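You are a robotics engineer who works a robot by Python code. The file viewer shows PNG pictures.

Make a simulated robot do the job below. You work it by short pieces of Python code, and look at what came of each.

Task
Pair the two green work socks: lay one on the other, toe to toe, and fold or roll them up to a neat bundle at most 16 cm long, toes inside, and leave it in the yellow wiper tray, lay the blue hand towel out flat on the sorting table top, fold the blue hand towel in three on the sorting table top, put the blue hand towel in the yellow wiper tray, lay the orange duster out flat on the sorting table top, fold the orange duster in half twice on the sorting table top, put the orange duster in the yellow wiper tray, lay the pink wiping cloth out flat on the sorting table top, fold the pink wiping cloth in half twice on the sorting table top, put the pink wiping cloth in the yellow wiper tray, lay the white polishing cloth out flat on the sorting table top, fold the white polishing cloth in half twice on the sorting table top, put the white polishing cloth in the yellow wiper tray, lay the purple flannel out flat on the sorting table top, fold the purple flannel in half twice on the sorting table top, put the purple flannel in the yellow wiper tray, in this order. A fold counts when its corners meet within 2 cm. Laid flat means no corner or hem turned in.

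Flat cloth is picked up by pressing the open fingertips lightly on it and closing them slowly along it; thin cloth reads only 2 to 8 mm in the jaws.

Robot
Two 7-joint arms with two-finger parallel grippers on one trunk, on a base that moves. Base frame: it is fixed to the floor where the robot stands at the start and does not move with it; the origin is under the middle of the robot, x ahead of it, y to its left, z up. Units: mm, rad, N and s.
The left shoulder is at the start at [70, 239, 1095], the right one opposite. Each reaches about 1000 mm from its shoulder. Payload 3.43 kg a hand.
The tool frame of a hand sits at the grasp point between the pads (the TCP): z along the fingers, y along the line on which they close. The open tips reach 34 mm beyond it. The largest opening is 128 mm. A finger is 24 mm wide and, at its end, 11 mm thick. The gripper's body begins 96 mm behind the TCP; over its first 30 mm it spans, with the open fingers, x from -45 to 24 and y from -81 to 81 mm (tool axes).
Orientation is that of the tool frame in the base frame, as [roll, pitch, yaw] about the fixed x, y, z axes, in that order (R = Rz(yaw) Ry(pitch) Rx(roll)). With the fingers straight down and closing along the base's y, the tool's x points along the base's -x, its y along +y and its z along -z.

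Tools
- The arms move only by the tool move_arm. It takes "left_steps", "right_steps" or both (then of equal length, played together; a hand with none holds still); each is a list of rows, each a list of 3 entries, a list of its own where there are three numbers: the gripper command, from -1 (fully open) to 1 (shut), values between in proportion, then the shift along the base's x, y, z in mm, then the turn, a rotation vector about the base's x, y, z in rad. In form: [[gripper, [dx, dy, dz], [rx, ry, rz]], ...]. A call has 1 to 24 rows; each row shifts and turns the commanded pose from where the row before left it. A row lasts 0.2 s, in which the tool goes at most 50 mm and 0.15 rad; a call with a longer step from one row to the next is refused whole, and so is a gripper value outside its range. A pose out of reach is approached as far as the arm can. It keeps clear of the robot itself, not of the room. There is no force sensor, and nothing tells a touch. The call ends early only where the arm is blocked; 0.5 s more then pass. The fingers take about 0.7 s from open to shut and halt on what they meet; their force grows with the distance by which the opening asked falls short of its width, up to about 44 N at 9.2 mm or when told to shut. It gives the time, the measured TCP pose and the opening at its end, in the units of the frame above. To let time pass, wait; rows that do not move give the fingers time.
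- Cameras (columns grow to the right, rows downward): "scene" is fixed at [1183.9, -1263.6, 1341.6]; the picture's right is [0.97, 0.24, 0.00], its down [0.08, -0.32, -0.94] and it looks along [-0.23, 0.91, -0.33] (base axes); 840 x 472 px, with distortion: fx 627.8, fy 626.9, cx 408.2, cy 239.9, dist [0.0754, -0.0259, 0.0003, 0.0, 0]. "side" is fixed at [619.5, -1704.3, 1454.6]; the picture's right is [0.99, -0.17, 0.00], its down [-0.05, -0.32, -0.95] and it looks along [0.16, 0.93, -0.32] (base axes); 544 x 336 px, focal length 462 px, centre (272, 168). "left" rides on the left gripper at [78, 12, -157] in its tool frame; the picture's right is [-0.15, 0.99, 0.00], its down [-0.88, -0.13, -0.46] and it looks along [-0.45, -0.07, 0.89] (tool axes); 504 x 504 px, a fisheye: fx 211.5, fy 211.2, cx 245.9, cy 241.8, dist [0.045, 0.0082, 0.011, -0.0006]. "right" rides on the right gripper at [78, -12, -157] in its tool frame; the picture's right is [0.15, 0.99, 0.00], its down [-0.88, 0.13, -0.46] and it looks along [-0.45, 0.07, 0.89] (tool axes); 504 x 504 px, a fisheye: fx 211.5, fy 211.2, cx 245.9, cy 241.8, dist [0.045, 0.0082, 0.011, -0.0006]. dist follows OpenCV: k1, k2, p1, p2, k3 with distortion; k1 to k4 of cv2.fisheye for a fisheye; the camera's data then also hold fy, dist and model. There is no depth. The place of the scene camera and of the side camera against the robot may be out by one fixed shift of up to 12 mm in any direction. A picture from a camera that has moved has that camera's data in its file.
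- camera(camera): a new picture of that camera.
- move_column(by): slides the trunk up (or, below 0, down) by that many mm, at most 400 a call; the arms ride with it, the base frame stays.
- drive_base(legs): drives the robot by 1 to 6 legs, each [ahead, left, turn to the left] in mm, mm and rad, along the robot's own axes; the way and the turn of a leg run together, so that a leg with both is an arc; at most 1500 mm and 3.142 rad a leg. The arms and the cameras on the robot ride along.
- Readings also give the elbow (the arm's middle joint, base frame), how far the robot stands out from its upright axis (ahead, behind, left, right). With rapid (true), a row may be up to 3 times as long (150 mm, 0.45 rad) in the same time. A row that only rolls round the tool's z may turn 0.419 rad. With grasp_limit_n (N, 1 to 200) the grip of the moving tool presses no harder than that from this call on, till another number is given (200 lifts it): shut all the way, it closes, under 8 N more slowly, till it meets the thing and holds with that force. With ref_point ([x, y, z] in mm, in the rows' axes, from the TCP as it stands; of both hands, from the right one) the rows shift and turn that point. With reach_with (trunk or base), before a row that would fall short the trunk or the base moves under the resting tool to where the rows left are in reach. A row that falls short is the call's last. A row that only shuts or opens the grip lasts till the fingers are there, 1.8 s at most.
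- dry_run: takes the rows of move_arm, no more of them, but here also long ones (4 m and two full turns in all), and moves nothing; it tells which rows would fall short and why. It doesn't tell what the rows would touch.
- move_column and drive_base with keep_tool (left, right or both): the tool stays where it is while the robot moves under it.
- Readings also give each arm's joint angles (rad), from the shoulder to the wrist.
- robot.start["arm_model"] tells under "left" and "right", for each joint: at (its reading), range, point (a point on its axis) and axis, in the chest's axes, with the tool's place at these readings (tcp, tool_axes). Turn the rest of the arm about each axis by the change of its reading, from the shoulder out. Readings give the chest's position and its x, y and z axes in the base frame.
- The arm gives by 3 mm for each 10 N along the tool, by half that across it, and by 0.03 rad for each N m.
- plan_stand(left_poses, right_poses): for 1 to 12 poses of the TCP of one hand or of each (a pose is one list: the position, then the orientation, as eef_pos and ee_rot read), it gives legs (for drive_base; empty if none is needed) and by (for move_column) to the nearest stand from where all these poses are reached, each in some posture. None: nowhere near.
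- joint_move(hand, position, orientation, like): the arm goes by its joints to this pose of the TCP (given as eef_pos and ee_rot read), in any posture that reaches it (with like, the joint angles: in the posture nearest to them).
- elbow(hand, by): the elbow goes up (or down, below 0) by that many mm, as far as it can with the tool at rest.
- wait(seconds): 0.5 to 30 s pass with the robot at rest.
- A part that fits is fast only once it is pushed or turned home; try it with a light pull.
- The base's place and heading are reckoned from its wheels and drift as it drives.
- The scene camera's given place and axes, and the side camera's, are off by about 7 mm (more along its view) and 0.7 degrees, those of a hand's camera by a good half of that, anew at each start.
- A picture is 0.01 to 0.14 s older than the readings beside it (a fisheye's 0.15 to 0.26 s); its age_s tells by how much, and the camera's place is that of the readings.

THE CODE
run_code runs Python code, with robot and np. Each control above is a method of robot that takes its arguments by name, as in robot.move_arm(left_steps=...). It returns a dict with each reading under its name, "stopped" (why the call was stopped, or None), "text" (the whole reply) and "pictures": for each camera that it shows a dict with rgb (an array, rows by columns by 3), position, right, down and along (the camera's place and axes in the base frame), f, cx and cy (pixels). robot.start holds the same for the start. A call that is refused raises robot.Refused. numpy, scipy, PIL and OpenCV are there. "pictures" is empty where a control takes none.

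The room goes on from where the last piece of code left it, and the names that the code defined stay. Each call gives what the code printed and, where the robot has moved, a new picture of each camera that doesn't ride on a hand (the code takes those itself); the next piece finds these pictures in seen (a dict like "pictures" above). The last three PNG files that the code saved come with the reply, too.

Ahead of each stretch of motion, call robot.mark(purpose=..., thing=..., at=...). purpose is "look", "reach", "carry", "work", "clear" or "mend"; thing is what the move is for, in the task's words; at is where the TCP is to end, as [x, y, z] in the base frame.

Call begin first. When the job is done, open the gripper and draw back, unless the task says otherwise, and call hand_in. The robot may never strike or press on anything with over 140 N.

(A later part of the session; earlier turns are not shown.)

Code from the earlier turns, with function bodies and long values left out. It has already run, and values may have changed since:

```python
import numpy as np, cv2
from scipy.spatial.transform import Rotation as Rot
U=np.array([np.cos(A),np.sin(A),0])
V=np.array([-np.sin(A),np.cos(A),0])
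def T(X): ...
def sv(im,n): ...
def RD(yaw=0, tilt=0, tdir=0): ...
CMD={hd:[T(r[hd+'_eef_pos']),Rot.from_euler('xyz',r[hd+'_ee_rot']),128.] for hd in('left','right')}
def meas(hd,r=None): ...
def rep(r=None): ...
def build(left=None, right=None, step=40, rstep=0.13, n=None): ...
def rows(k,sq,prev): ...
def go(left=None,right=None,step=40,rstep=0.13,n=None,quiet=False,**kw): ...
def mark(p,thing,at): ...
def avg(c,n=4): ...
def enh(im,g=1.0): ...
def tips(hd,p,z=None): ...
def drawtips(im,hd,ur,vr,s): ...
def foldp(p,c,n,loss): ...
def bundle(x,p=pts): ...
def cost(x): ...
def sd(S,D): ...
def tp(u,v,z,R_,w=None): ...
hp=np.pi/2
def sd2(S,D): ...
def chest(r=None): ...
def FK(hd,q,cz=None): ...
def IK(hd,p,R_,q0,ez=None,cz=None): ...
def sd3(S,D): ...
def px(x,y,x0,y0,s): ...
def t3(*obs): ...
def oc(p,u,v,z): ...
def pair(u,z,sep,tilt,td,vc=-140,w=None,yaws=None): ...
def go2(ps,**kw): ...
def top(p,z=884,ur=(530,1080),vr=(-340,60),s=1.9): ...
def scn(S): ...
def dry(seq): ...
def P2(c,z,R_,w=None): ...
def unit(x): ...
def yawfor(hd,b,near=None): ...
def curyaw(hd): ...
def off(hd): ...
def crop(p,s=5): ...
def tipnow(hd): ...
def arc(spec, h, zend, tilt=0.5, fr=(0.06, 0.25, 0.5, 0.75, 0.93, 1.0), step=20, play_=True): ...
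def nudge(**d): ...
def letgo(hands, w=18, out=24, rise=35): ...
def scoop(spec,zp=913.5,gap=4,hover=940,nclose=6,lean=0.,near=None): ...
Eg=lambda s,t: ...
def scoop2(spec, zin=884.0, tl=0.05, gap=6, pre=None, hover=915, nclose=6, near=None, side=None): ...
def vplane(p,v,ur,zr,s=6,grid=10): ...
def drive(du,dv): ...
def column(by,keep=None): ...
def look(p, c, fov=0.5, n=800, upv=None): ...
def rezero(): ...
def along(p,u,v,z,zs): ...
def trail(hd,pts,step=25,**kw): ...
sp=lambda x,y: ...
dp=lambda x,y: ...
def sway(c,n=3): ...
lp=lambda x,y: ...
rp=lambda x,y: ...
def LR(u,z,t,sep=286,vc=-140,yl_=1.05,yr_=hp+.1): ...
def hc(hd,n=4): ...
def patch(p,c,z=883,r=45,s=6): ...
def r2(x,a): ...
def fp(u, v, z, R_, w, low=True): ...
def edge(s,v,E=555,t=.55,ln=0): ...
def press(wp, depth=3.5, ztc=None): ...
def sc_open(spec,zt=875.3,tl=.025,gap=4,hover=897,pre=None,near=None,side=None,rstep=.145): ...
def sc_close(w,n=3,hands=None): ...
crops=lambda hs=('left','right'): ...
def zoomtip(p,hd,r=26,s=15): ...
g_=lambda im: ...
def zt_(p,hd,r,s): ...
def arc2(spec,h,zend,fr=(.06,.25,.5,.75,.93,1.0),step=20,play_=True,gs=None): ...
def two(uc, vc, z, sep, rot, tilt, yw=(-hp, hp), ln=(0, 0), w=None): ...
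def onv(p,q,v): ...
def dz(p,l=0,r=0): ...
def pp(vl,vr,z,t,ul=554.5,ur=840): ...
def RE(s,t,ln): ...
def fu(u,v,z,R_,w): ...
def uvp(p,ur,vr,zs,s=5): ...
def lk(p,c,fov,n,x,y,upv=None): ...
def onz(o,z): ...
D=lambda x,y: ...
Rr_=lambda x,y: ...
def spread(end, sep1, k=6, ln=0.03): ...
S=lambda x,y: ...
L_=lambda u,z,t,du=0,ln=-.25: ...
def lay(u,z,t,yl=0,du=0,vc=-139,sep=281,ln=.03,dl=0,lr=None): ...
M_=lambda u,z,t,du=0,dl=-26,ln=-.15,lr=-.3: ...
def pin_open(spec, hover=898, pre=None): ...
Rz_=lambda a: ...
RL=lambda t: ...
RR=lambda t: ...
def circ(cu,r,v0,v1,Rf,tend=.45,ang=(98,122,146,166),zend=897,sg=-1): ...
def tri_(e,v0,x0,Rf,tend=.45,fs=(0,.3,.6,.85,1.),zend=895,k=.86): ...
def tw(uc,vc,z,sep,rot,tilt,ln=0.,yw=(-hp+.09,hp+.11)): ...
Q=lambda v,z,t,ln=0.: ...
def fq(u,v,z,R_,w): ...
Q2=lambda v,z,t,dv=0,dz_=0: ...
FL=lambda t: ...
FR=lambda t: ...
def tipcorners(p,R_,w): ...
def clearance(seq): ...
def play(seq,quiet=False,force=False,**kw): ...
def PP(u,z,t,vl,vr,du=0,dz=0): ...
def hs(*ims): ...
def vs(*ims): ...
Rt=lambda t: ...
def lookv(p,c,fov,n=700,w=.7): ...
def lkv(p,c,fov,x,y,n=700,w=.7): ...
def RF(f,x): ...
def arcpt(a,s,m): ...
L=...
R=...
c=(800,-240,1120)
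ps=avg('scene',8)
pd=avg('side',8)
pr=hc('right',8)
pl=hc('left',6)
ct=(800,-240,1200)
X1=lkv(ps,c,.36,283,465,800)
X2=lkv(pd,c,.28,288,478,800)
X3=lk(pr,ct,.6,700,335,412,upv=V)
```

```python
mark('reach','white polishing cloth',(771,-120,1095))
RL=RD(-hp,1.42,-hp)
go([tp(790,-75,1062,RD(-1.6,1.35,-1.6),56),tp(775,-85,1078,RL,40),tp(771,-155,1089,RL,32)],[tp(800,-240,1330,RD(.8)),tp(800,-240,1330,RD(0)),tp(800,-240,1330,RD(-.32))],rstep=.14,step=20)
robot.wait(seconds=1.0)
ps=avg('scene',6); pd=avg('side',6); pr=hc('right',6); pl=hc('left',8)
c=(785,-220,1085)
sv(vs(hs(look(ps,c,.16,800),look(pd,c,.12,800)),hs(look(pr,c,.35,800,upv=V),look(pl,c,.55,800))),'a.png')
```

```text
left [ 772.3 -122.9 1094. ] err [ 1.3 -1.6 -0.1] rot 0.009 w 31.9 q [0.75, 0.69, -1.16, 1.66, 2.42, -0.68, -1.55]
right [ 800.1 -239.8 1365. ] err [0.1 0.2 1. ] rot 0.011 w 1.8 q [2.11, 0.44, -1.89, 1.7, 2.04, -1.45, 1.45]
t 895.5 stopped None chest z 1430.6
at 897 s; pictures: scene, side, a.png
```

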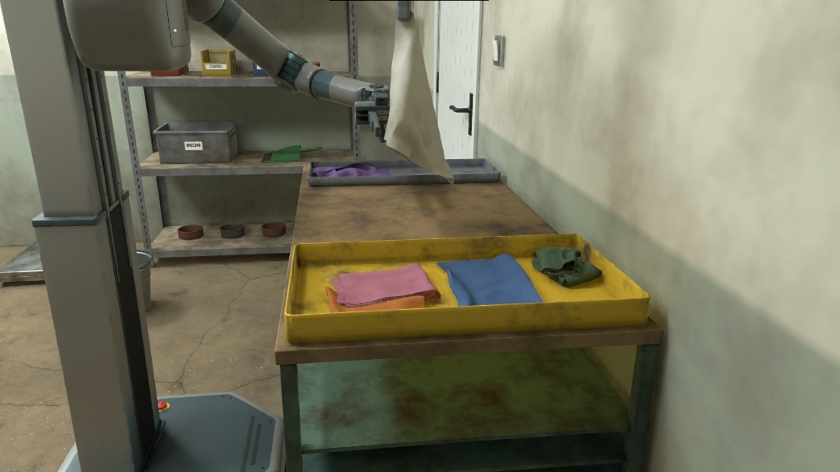

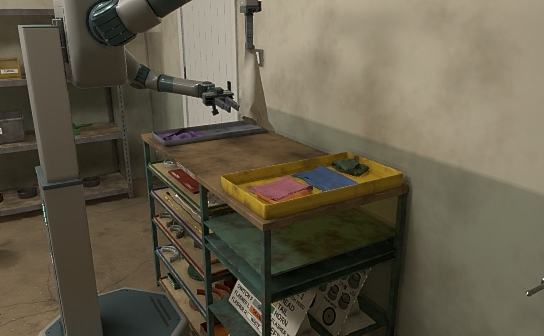

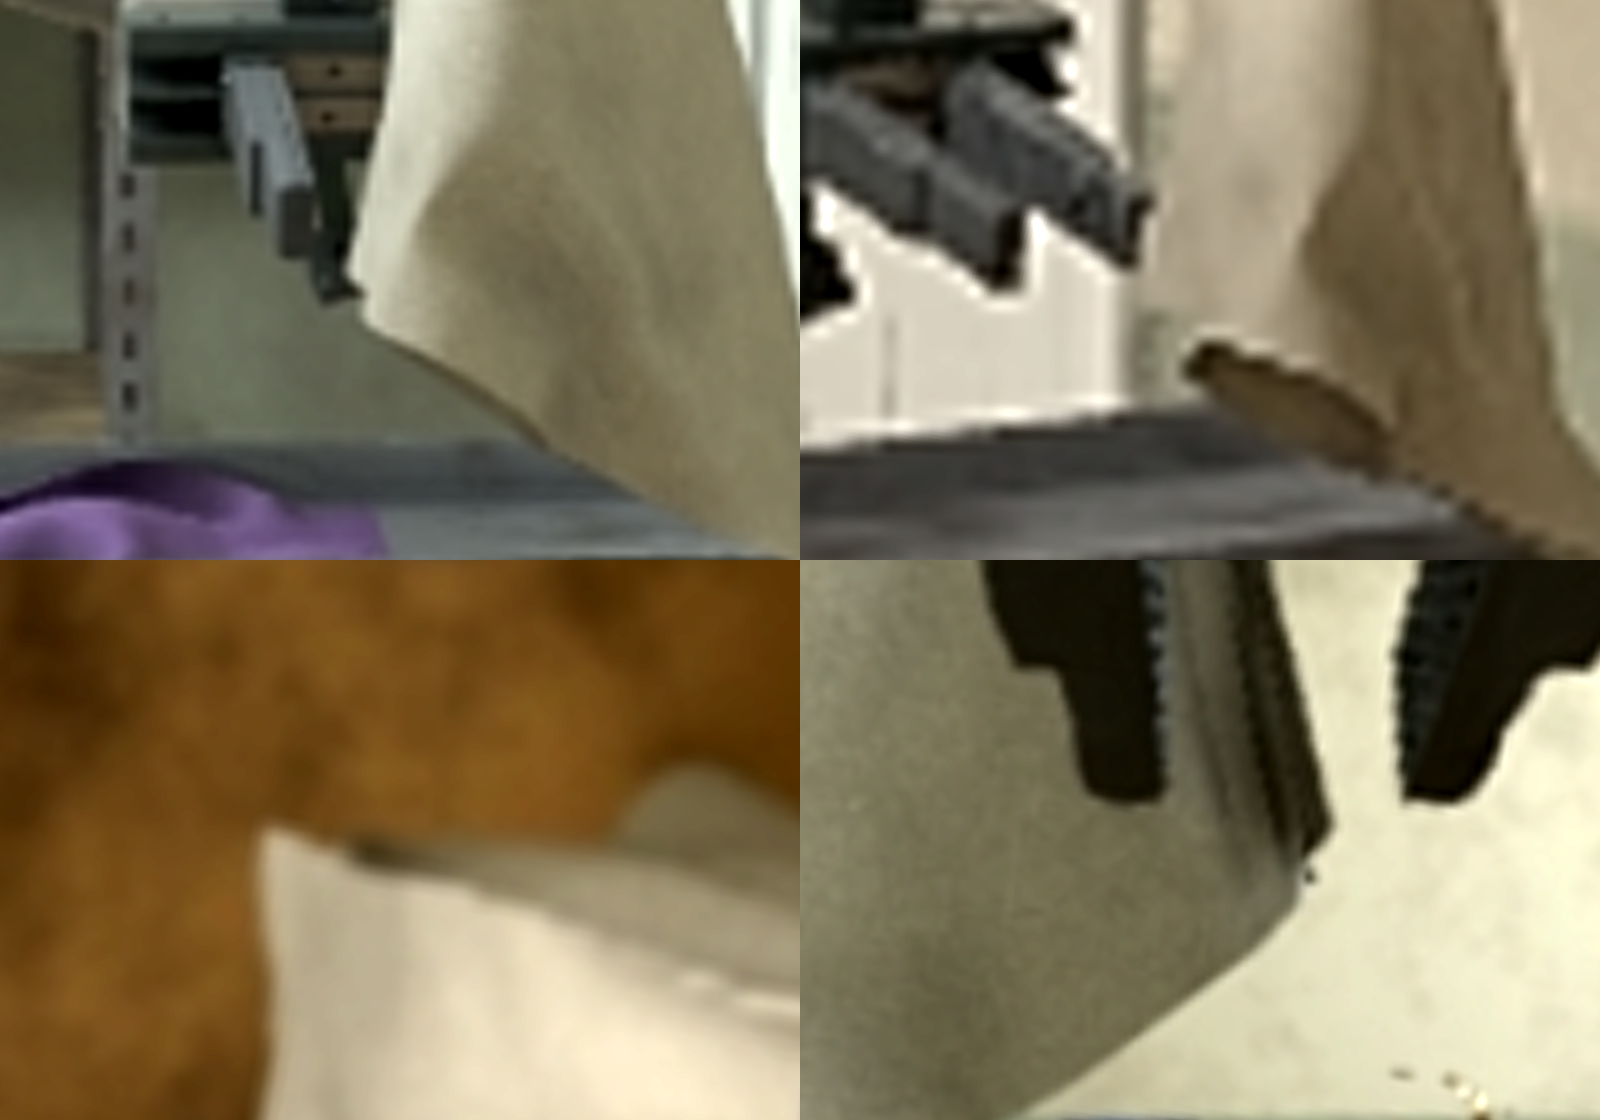

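```python
print('X',t3(lk(pl,c,.55,800,535,268),lk(pr,c,.35,800,268,260,upv=V)),t3(lk(pl,c,.55,800,535,268),lk(ps,c,.16,800,347,272)))
print('mid silhouette',[onv(*lk(pl,c,.55,800,475,240),v) for v in (-215,-230,-245)])
print('hem up',[onv(*lk(pl,c,.55,800,470,0),v) for v in (-215,-225)])
print('top view',onz(lk(pr,c,.35,800,350,290,upv=V),1085),onz(lk(pr,c,.35,800,270,450,upv=V),1077),onz(lk(pr,c,.35,800,560,283,upv=V),1060))
sv(hs(look(pl,(772,-218,1090),.25,800),look(pr,(772,-222,1085),.18,800,upv=V)),'a.png')
```

```text
X (array([ 759.8, -216.4, 1086.5]), [0.5, 0.5]) (array([ 713.1, -811.4, 1193.5]), [4.4, 4.4])
mid silhouette [array([ 771.2, -215. , 1091.4]), array([ 770.6, -230. , 1094.4]), array([ 769.9, -245. , 1097.3])]
hem up [array([ 771.8, -215. , 1137.2]), array([ 771.4, -225. , 1140.9])]
top view [ 775.3 -222.  1085. ] [ 760.7 -253.1 1077. ] [ 822.3 -220.2 1060. ]
at 897 s; pictures: a.png
```

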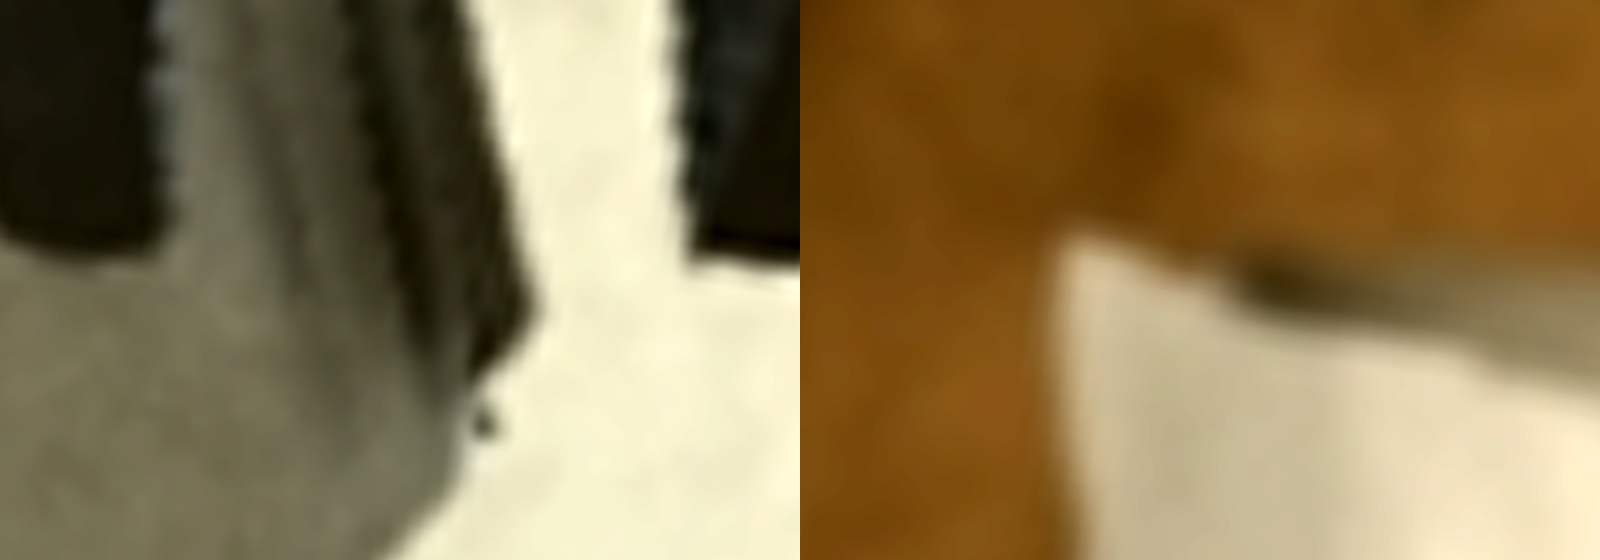

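```python
RX=RF((0,-.995,-.1),(-.235,.05,-.97))
mark('reach','white polishing cloth',(754,-203,1101))
go([tp(757.5,-198,1101,RX,17),tp(757,-220,1099,RX,16),tp(754,-238,1098,RX,16)],None,step=[16,8,6])
ps=avg('scene',4); pd=avg('side',4); pr=hc('right',6); pl=hc('left',6)
sv(vs(hs(look(ps,c,.12,800),look(pd,c,.1,800)),hs(look(pr,(765,-222,1090),.22,800,upv=V),look(pl,(765,-225,1092),.35,800))),'a.png')
```

```text
left [ 756.4 -206.  1102. ] err [ 2.4 -1.9  0.6] rot 0.008 w 16.6 q [0.79, 0.57, -1.26, 1.69, 2.43, -0.52, -1.32]
right [ 801.7 -238.9 1363.8] err [ 1.7  1.1 -0.2] rot 0.011 w 1.8 q [2.11, 0.44, -1.89, 1.7, 2.04, -1.45, 1.45]
t 899.4 stopped None chest z 1430.7
at 900 s; pictures: scene, side, a.png
```

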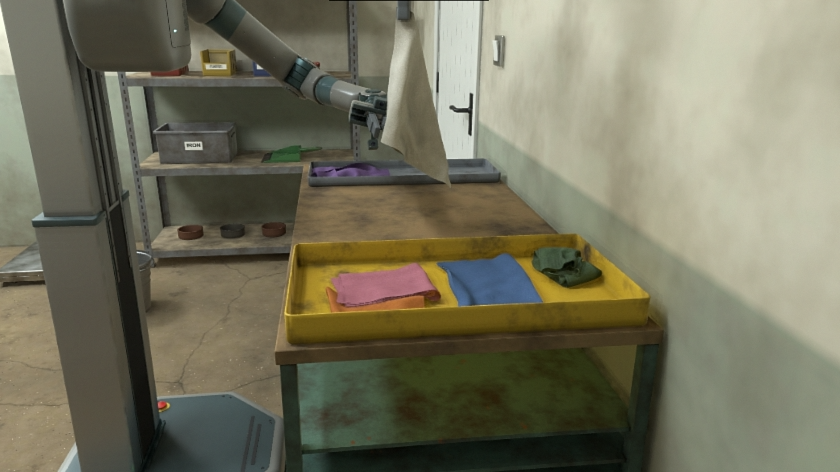

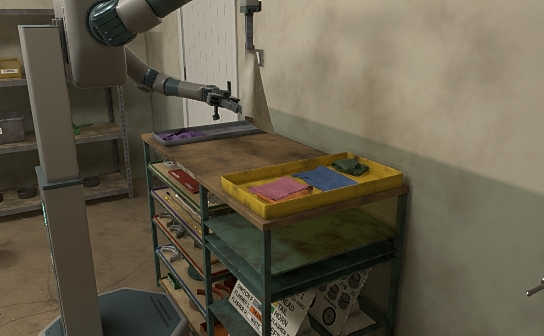

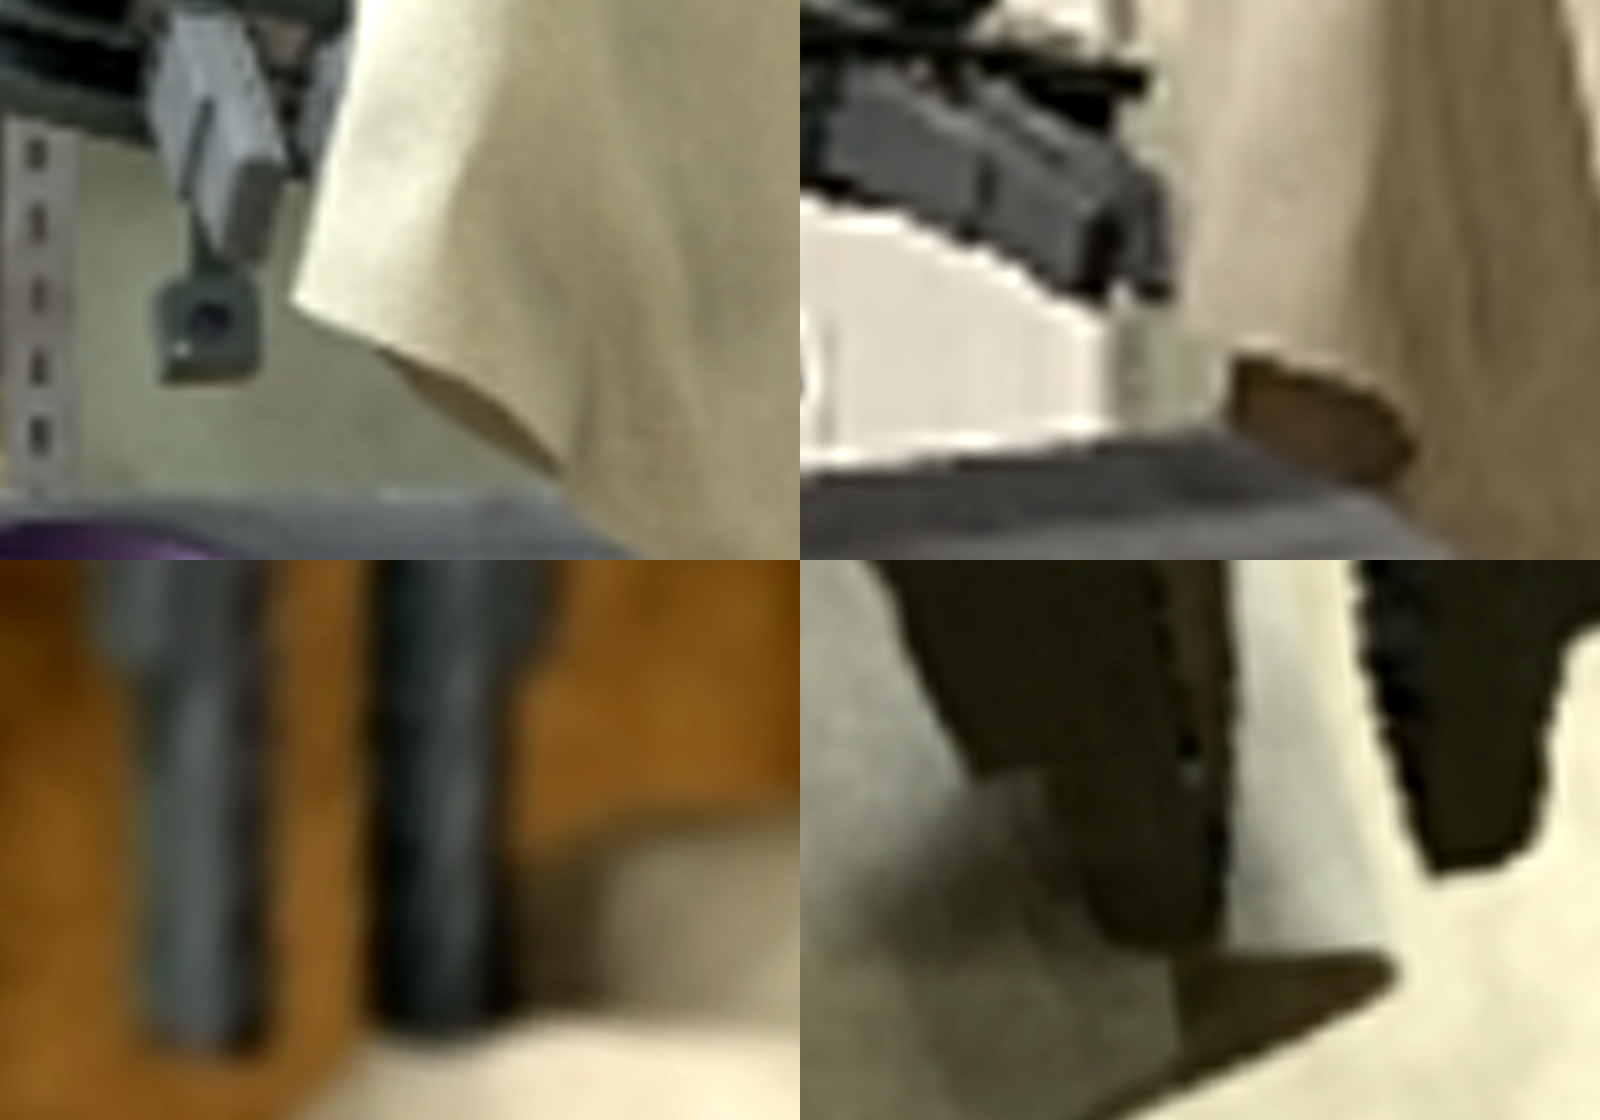

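```python
mark('mend','white polishing cloth',(760,-168,1103))
go([tp(760,-202,1099,RX,26)],None,step=14)
robot.wait(seconds=.8)
ps=avg('scene',4); pd=avg('side',4); pr=hc('right',8); pl=hc('left',8)
sv(vs(hs(look(ps,c,.12,800),look(pd,c,.1,800)),hs(look(pr,(765,-222,1090),.22,800,upv=V),look(pl,(765,-220,1092),.35,800))),'a.png')
```

```text
left [ 761.8 -170.  1102.4] err [ 1.8 -1.8  0. ] rot 0.009 w 26.1 q [0.78, 0.63, -1.23, 1.68, 2.48, -0.58, -1.36]
right [ 801.7 -238.6 1363.8] err [ 1.7  1.4 -0.2] rot 0.011 w 1.8 q [2.11, 0.44, -1.89, 1.7, 2.04, -1.45, 1.45]
t 901.5 stopped None chest z 1431.0
at 903 s; pictures: scene, side, a.png
```

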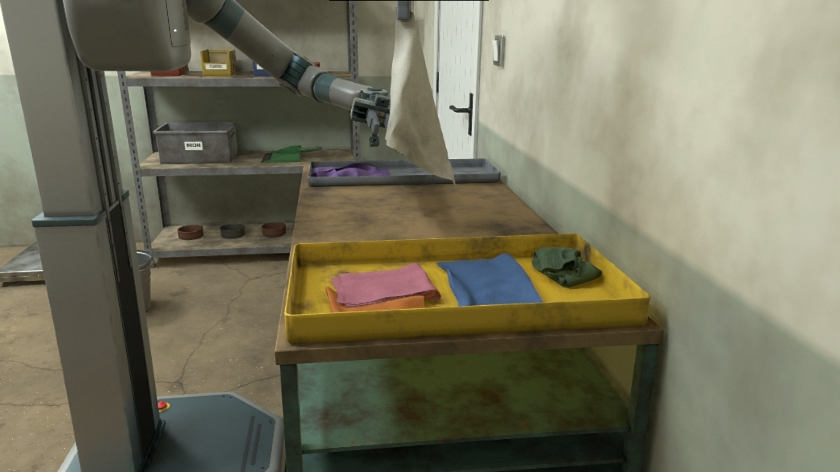

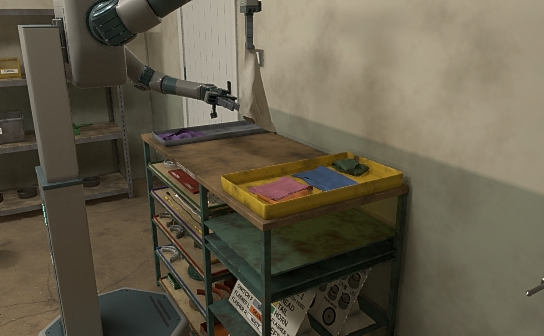

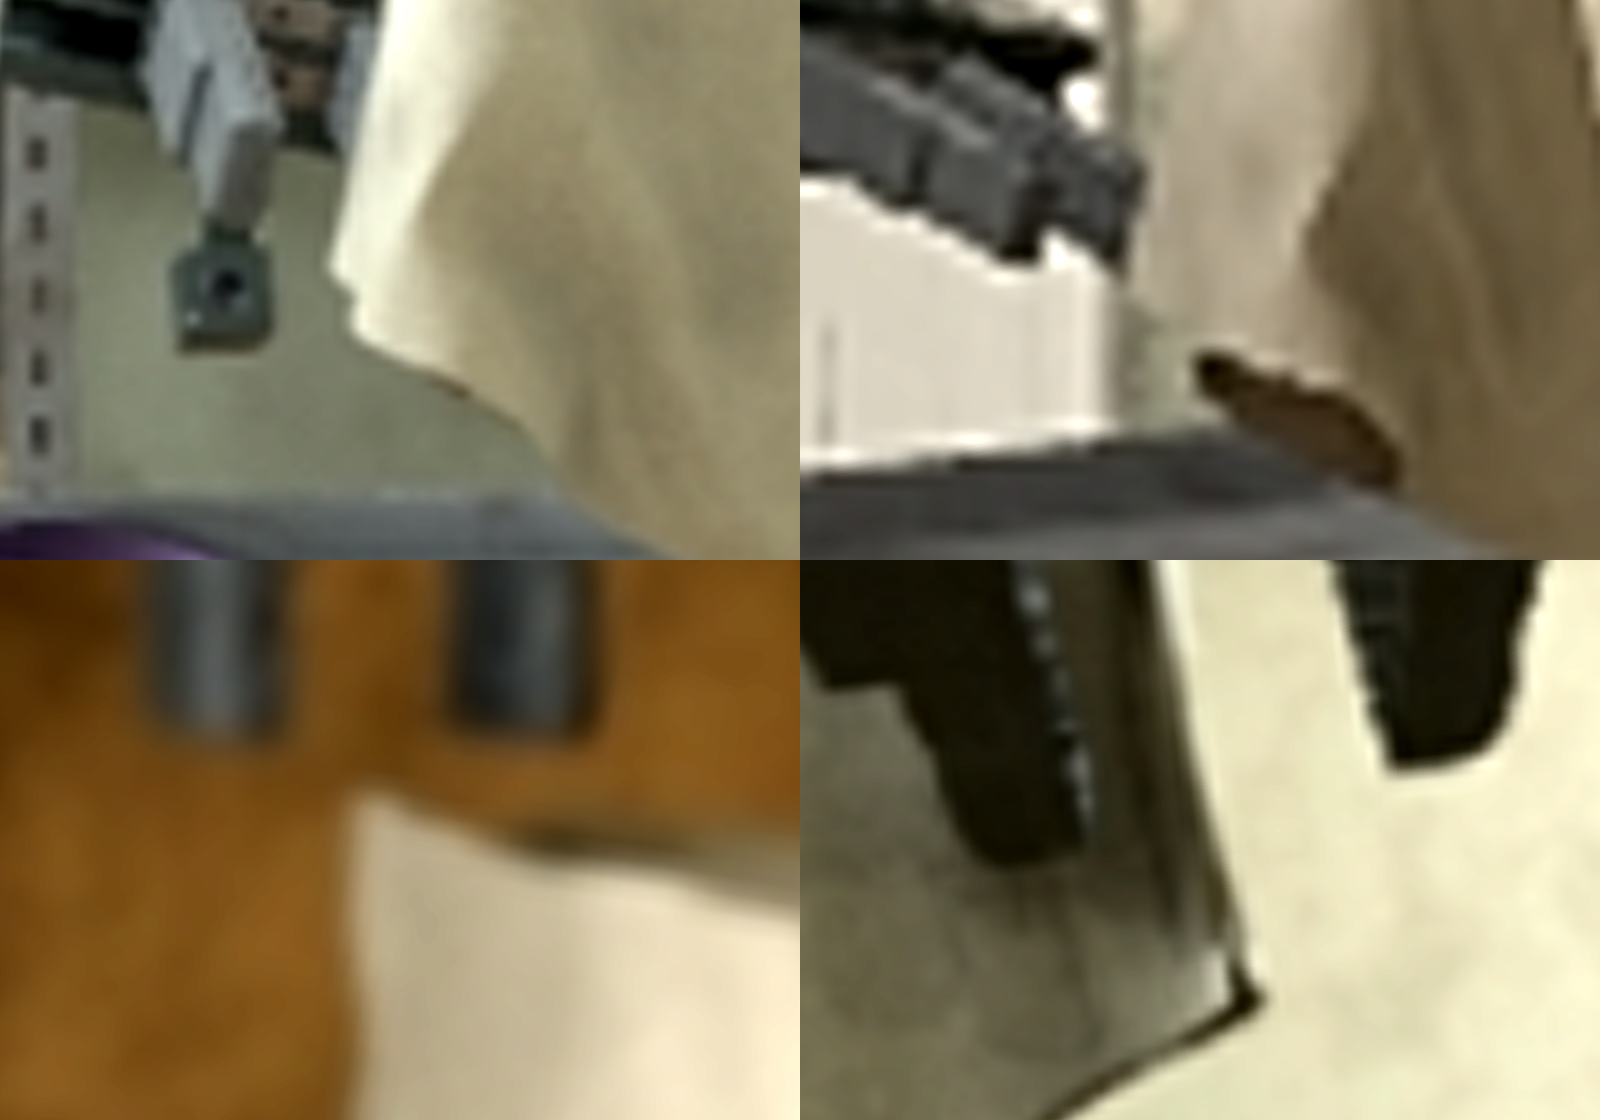

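```python
mark('reach','white polishing cloth',(757,-205,1101))
go([tp(757,-216,1098,RX,26),tp(758,-239,1097,RX,26)],None,step=[8,6])
ps=avg('scene',4); pd=avg('side',4); pr=hc('right',6); pl=hc('left',6)
sv(vs(hs(look(ps,c,.12,800),look(pd,c,.1,800)),hs(look(pr,(765,-228,1090),.22,800,upv=V),look(pl,(765,-230,1092),.35,800))),'a.png')
```

```text
left [ 760.2 -207.8 1102. ] err [ 2.2 -2.7  1.6] rot 0.008 w 26.1 q [0.79, 0.56, -1.26, 1.67, 2.43, -0.53, -1.32]
right [ 801.7 -239.  1363.8] err [ 1.7  1.  -0.2] rot 0.011 w 1.8 q [2.11, 0.44, -1.89, 1.7, 2.04, -1.45, 1.45]
t 905.6 stopped None chest z 1431.0
at 906 s; pictures: scene, side, a.png
```

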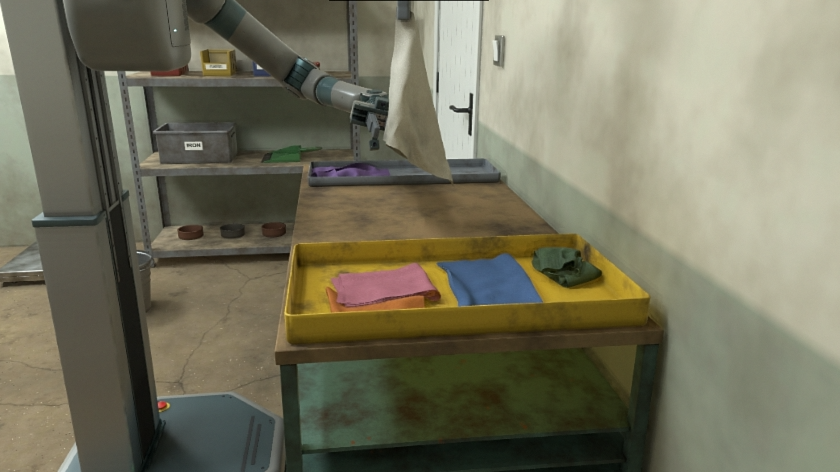

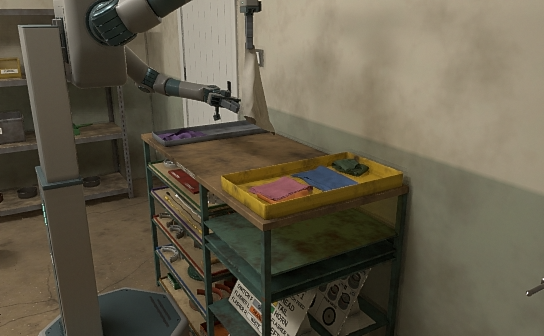

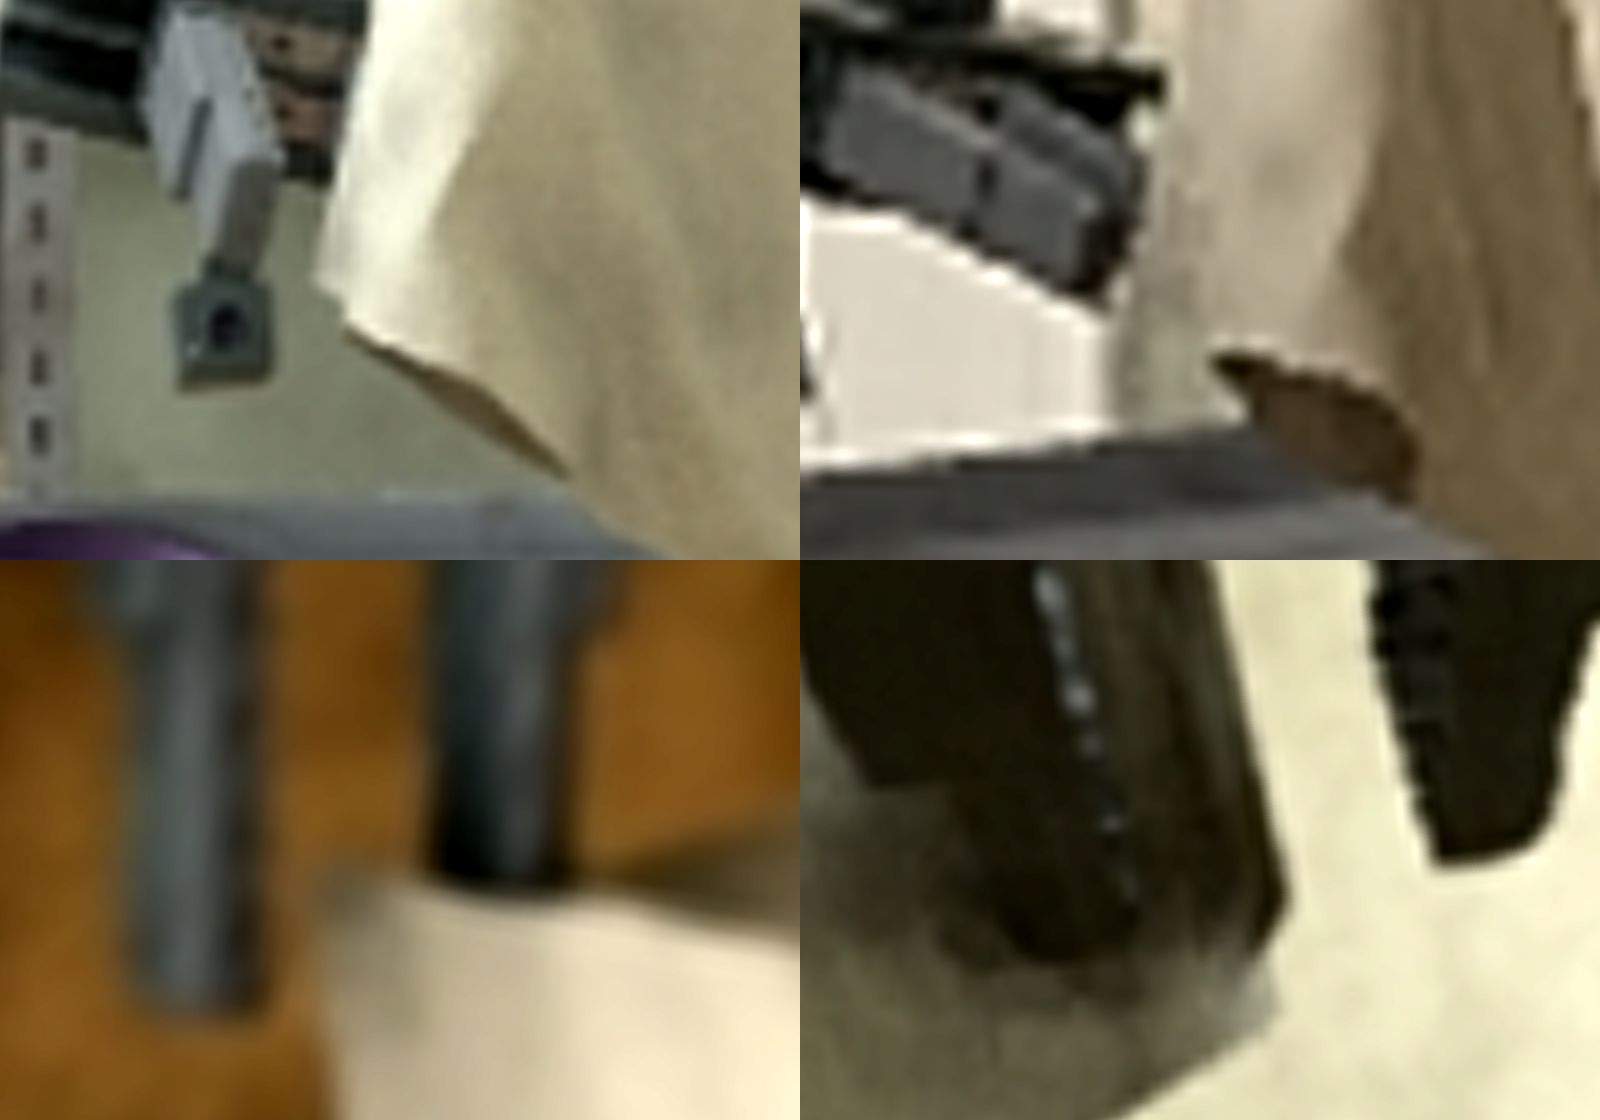

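```python
go([tp(756,-238,1097,RX,0)],None,n=[3],quiet=True); print('w',meas('left')[2])
mark('work','white polishing cloth',(735,-120,1130))
go([tp(738,-215,1100,RX),tp(735,-150,1118,RX)],[tp(798,-245,1328,RD(-.42)),tp(790,-265,1318,RD(-.65,.12,hp))],step=18)
ps=avg('scene',4); pd=avg('side',4); pr=hc('right',4); pl=hc('left',4)
c=(790,-220,1130)
sv(hs(lookv(ps,c,.36,800),lookv(pd,c,.28,800),lookv(pl,c,1.3,800)),'a.png'); sv(look(pr,(780,-220,1170),.9,700,upv=V),'b.png')
```

```text
w 1.7
left [ 737.4 -116.7 1122.8] err [ 2.4 -0.5  1.4] rot 0.009 w 1.7 q [0.72, 0.75, -1.14, 1.8, 2.45, -0.63, -1.31]
right [ 790.  -267.9 1351. ] err [ 0.   1.2 -0.8] rot 0.004 w 1.8 q [2.12, 0.57, -1.93, 1.8, 2.07, -1.32, 1.74]
t 909.0 stopped None chest z 1431.5
at 910 s; pictures: scene, side, a.png, b.png
```

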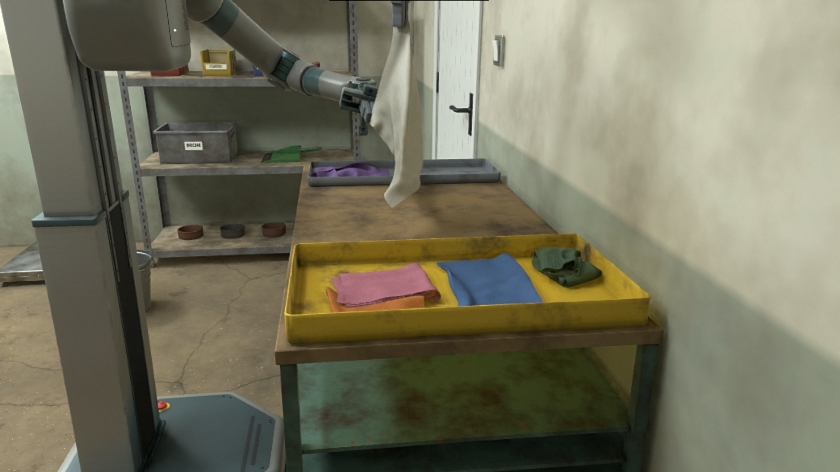

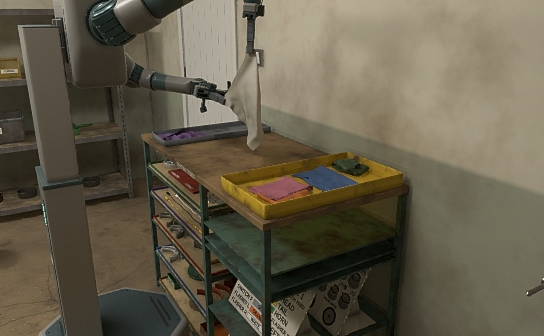

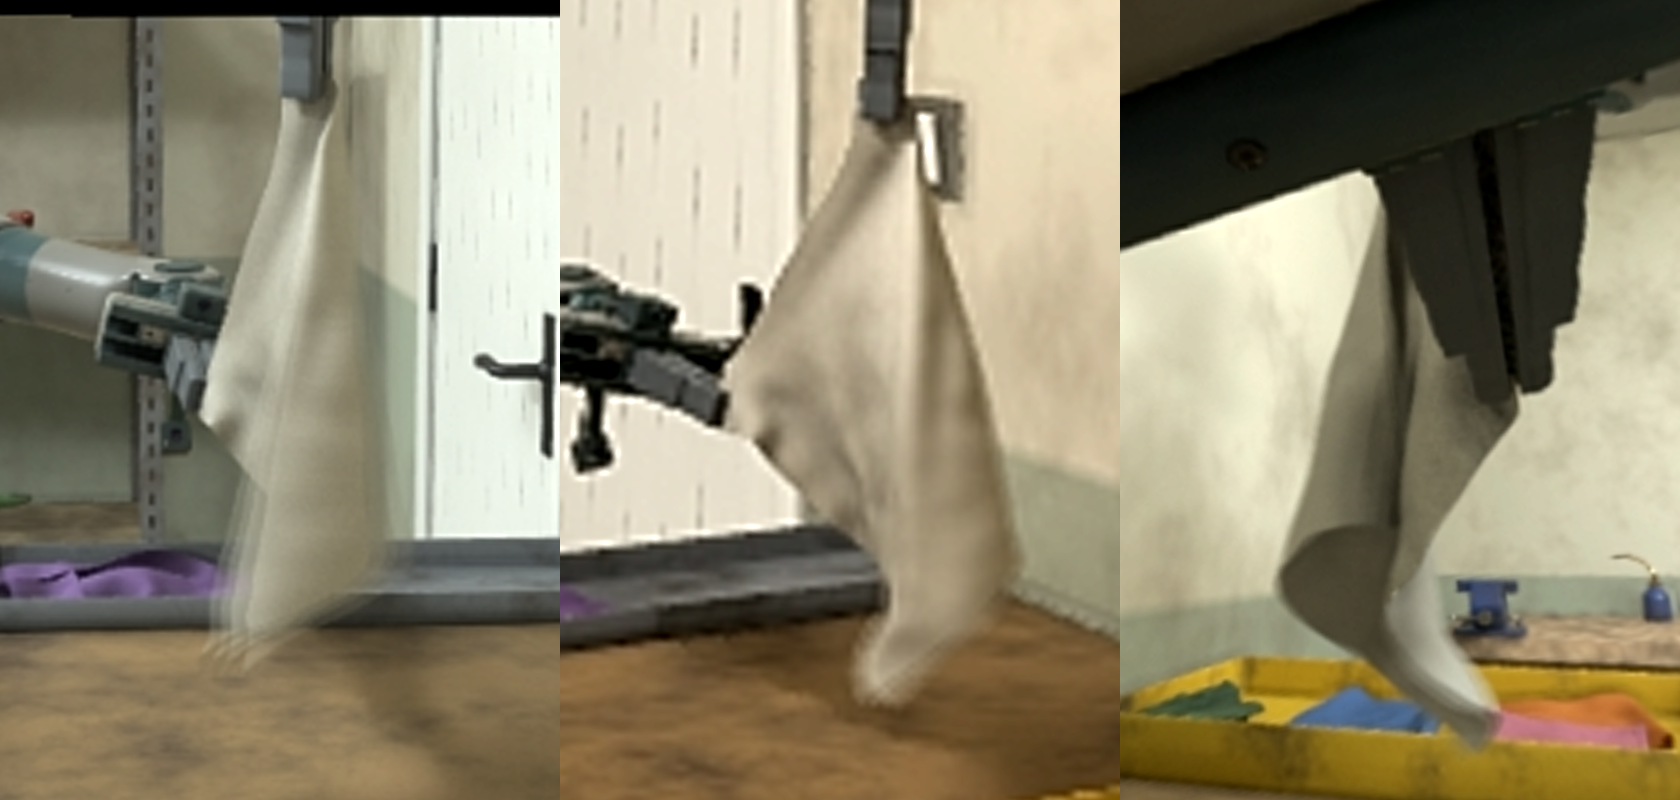

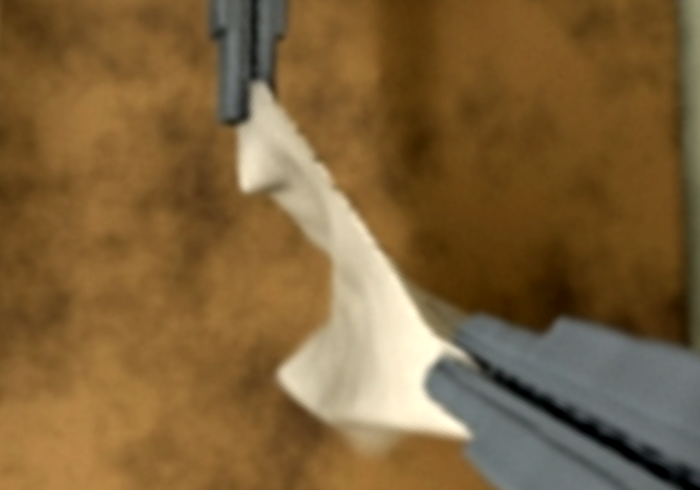

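```python
def slerp(R0,R1,f): return Rot.from_rotvec((R1*R0.inv()).as_rotvec()*f)*R0
def spread2(end,sep1,Rl1,Rr1,k=5,dip=8):
    tl0,tr0=tipnow('left'),tipnow('right'); Rl0,Rr0=CMD['left'][1],CMD['right'][1]
    m0=(tl0+tr0)/2; d0=tl0-tr0; s0=np.linalg.norm(d0); d0=d0/s0; d1=np.array([0,1.,0])
    ax=np.cross(d0,d1); an=np.arctan2(np.linalg.norm(ax),d0@d1); ax=unit(ax); out=[]
    for f in np.arange(1,k+1)/k:
        d=Rot.from_rotvec(ax*an*f).apply(d0); m=m0+(np.array(end,float)-m0)*f; s=s0+(sep1-s0)*f-dip*np.sin(np.pi*f)
        out.append([tp(*(m+d*s/2),slerp(Rl0,Rl1,f)),tp(*(m-d*s/2),slerp(Rr0,Rr1,f))])
    return out
mark('carry','white polishing cloth',(850,-130,1215))
go2(spread2((850,-128,1185),236,RE(1,0,-.05),RD(-hp,1.3,hp)),step=26,rstep=.14)
robot.wait(seconds=1.2)
ps=avg('scene',4); pd=avg('side',4); pr=hc('right',4); pl=hc('left',4)
c=(850,-128,1060)
sv(hs(lookv(ps,c,.3,800),lookv(pd,c,.24,800)),'a.png'); sv(hs(look(pl,(850,-100,1100),1.1,900,upv=U),look(pr,(850,-150,1100),1.1,900)),'b.png')
```

```text
left [ 852.1  -13.3 1219.9] err [ 2.1 -1.6  0.9] rot 0.009 w 1.7 q [1.78, 0.47, -1.82, 1.63, 1.73, -1.45, -0.44]
right [ 849.8 -279.  1193.4] err [-0.2 -0.2 -0.7] rot 0.011 w 1.8 q [1.12, 0.86, -1.32, 1.53, 2.59, -0.91, 1.63]
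t 913.6 stopped None chest z 1429.4
at 915 s; pictures: scene, side, a.png, b.png
```

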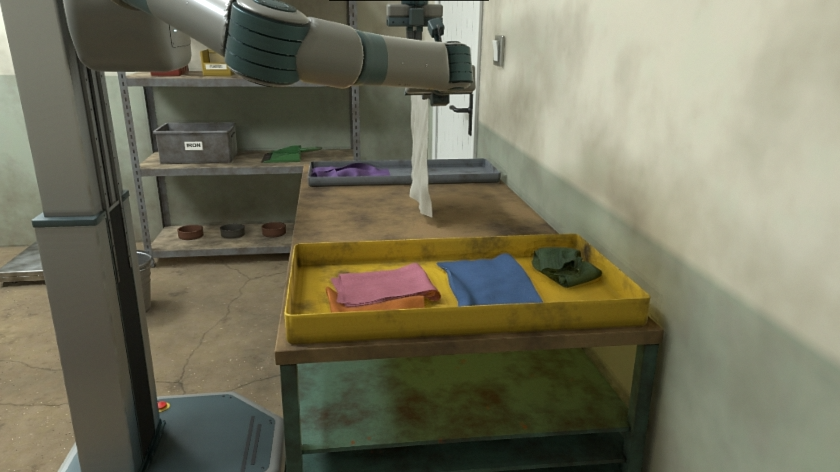

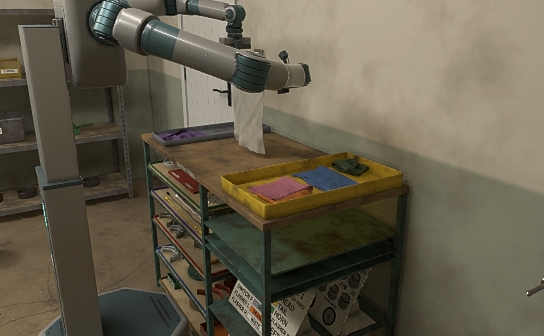

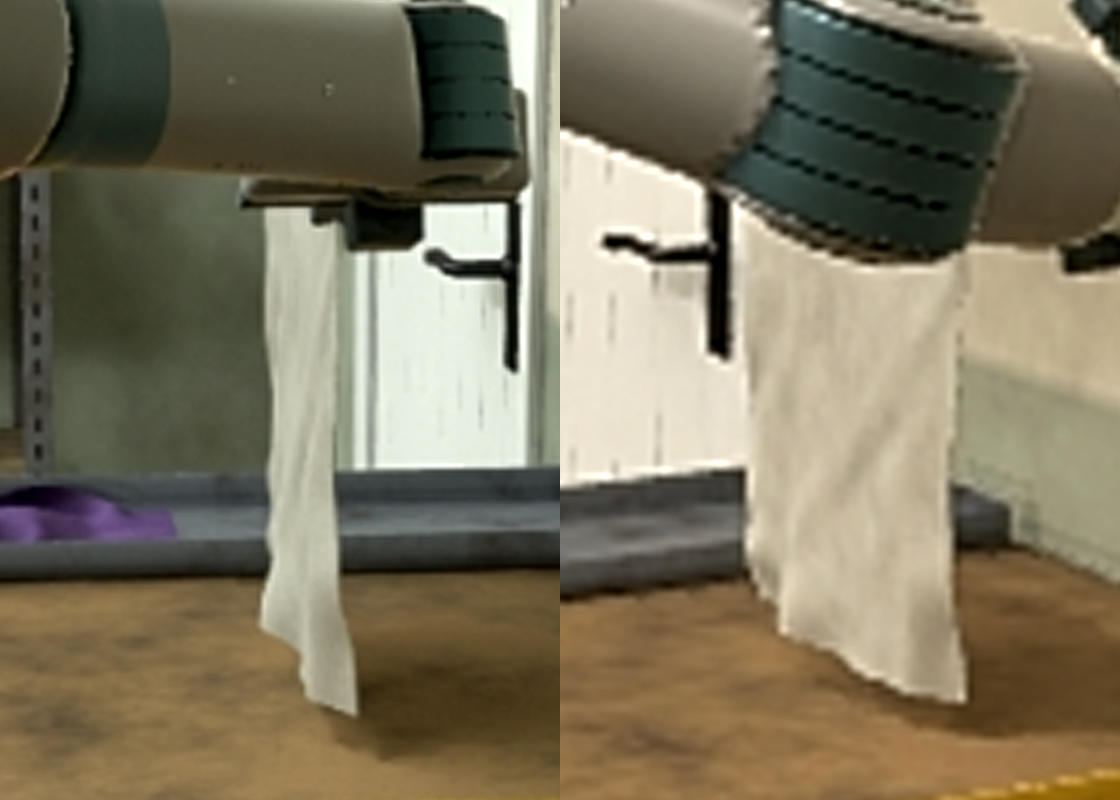

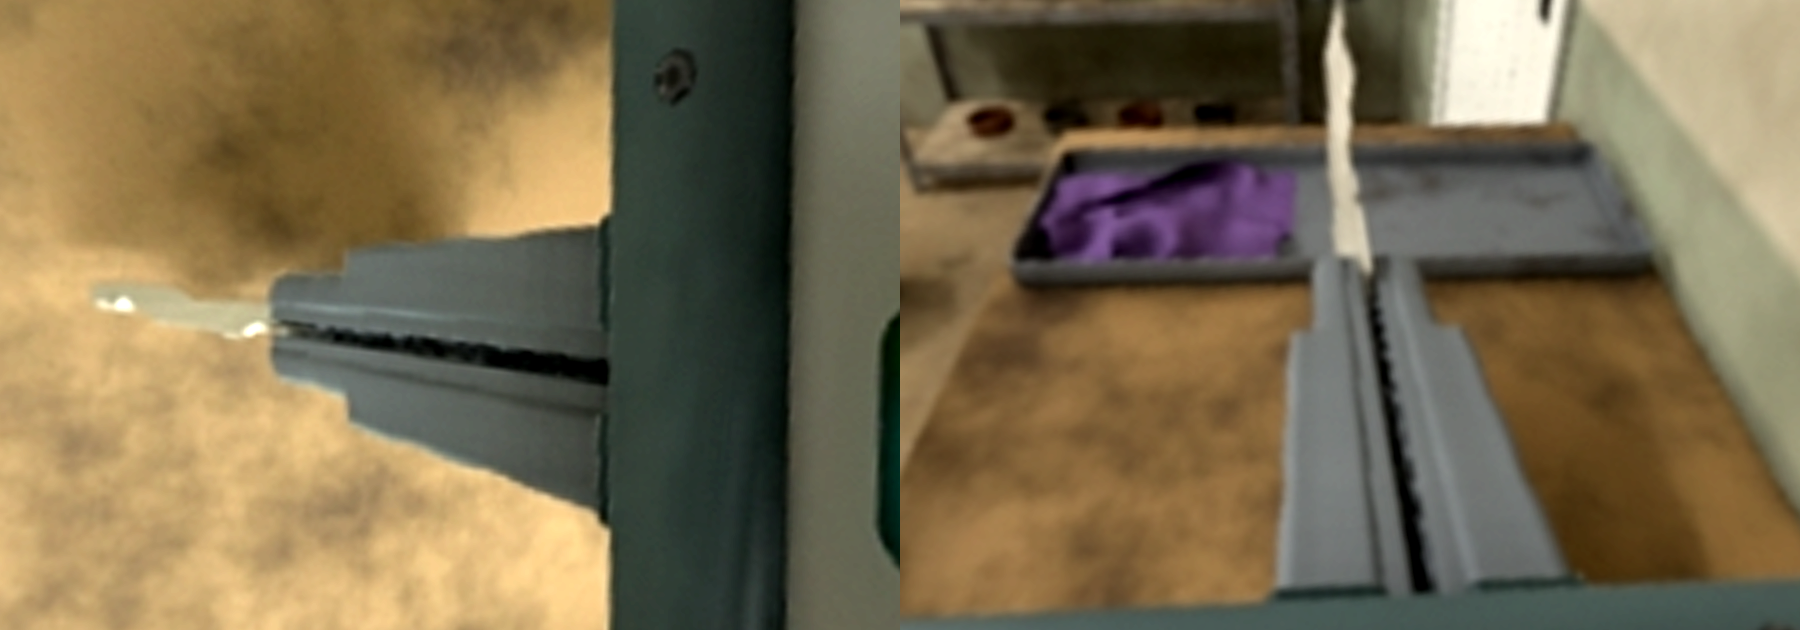

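```python
print(t3(lkv(ps,c,.3,262,628,800),lkv(pd,c,.24,190,570,800)),t3(lkv(ps,c,.3,357,716,800),lkv(pd,c,.24,408,705,800)))
Rr0=RD(-hp,1.3,hp); Rr1=RD(0,.62,hp)
mark('carry','white polishing cloth',(570,-150,922))
P_=[]
for u,z,t,f,vc in ((860,1160,0,0,-138),(835,1125,.03,.05,-148),(775,1070,.1,.15,-150),(715,1015,.2,.3,-150),(655,960,.35,.55,-150),(610,920,.5,.82,-150),(584,897,.6,1,-150)):
    P_.append([tp(u,vc+118,z,RE(1,t,-.03)),tp(u-3*f,vc-118,z,slerp(Rr0,Rr1,f))])
go2(P_,step=[20,18,22,22,20,16,12],rstep=.14)
ps=avg('scene',4); pd=avg('side',4); pr=hc('right',4); pl=hc('left',4)
sv(hs(top(pl,884,(520,900),(-320,20),2.2),top(pr,884,(520,900),(-320,20),2.2)),'a.png'); sv(hs(look(ps,(700,-150,890),.3,900),look(pd,(700,-150,890),.24,900)),'b.png')
```

```text
(array([856.7,   1.2, 907.9]), [18.0, 18.0]) (array([ 878.5, -230.9,  900.3]), [2.5, 2.5])
left [566.8 -35.2 925.9] err [ 2.  -2.3  0.9] rot 0.007 w 1.7 q [1.08, 0.32, -2.31, 2.34, 0.17, -1.8, 0.73]
right [ 580.2 -286.7  924.6] err [-0.8  1.1 -0.1] rot 0.011 w 1.8 q [0.67, 0.99, -1.46, 2.13, 1.1, -0.73, 1.05]
t 922.0 stopped None chest z 1429.9
at 922 s; pictures: scene, side, a.png, b.png
```

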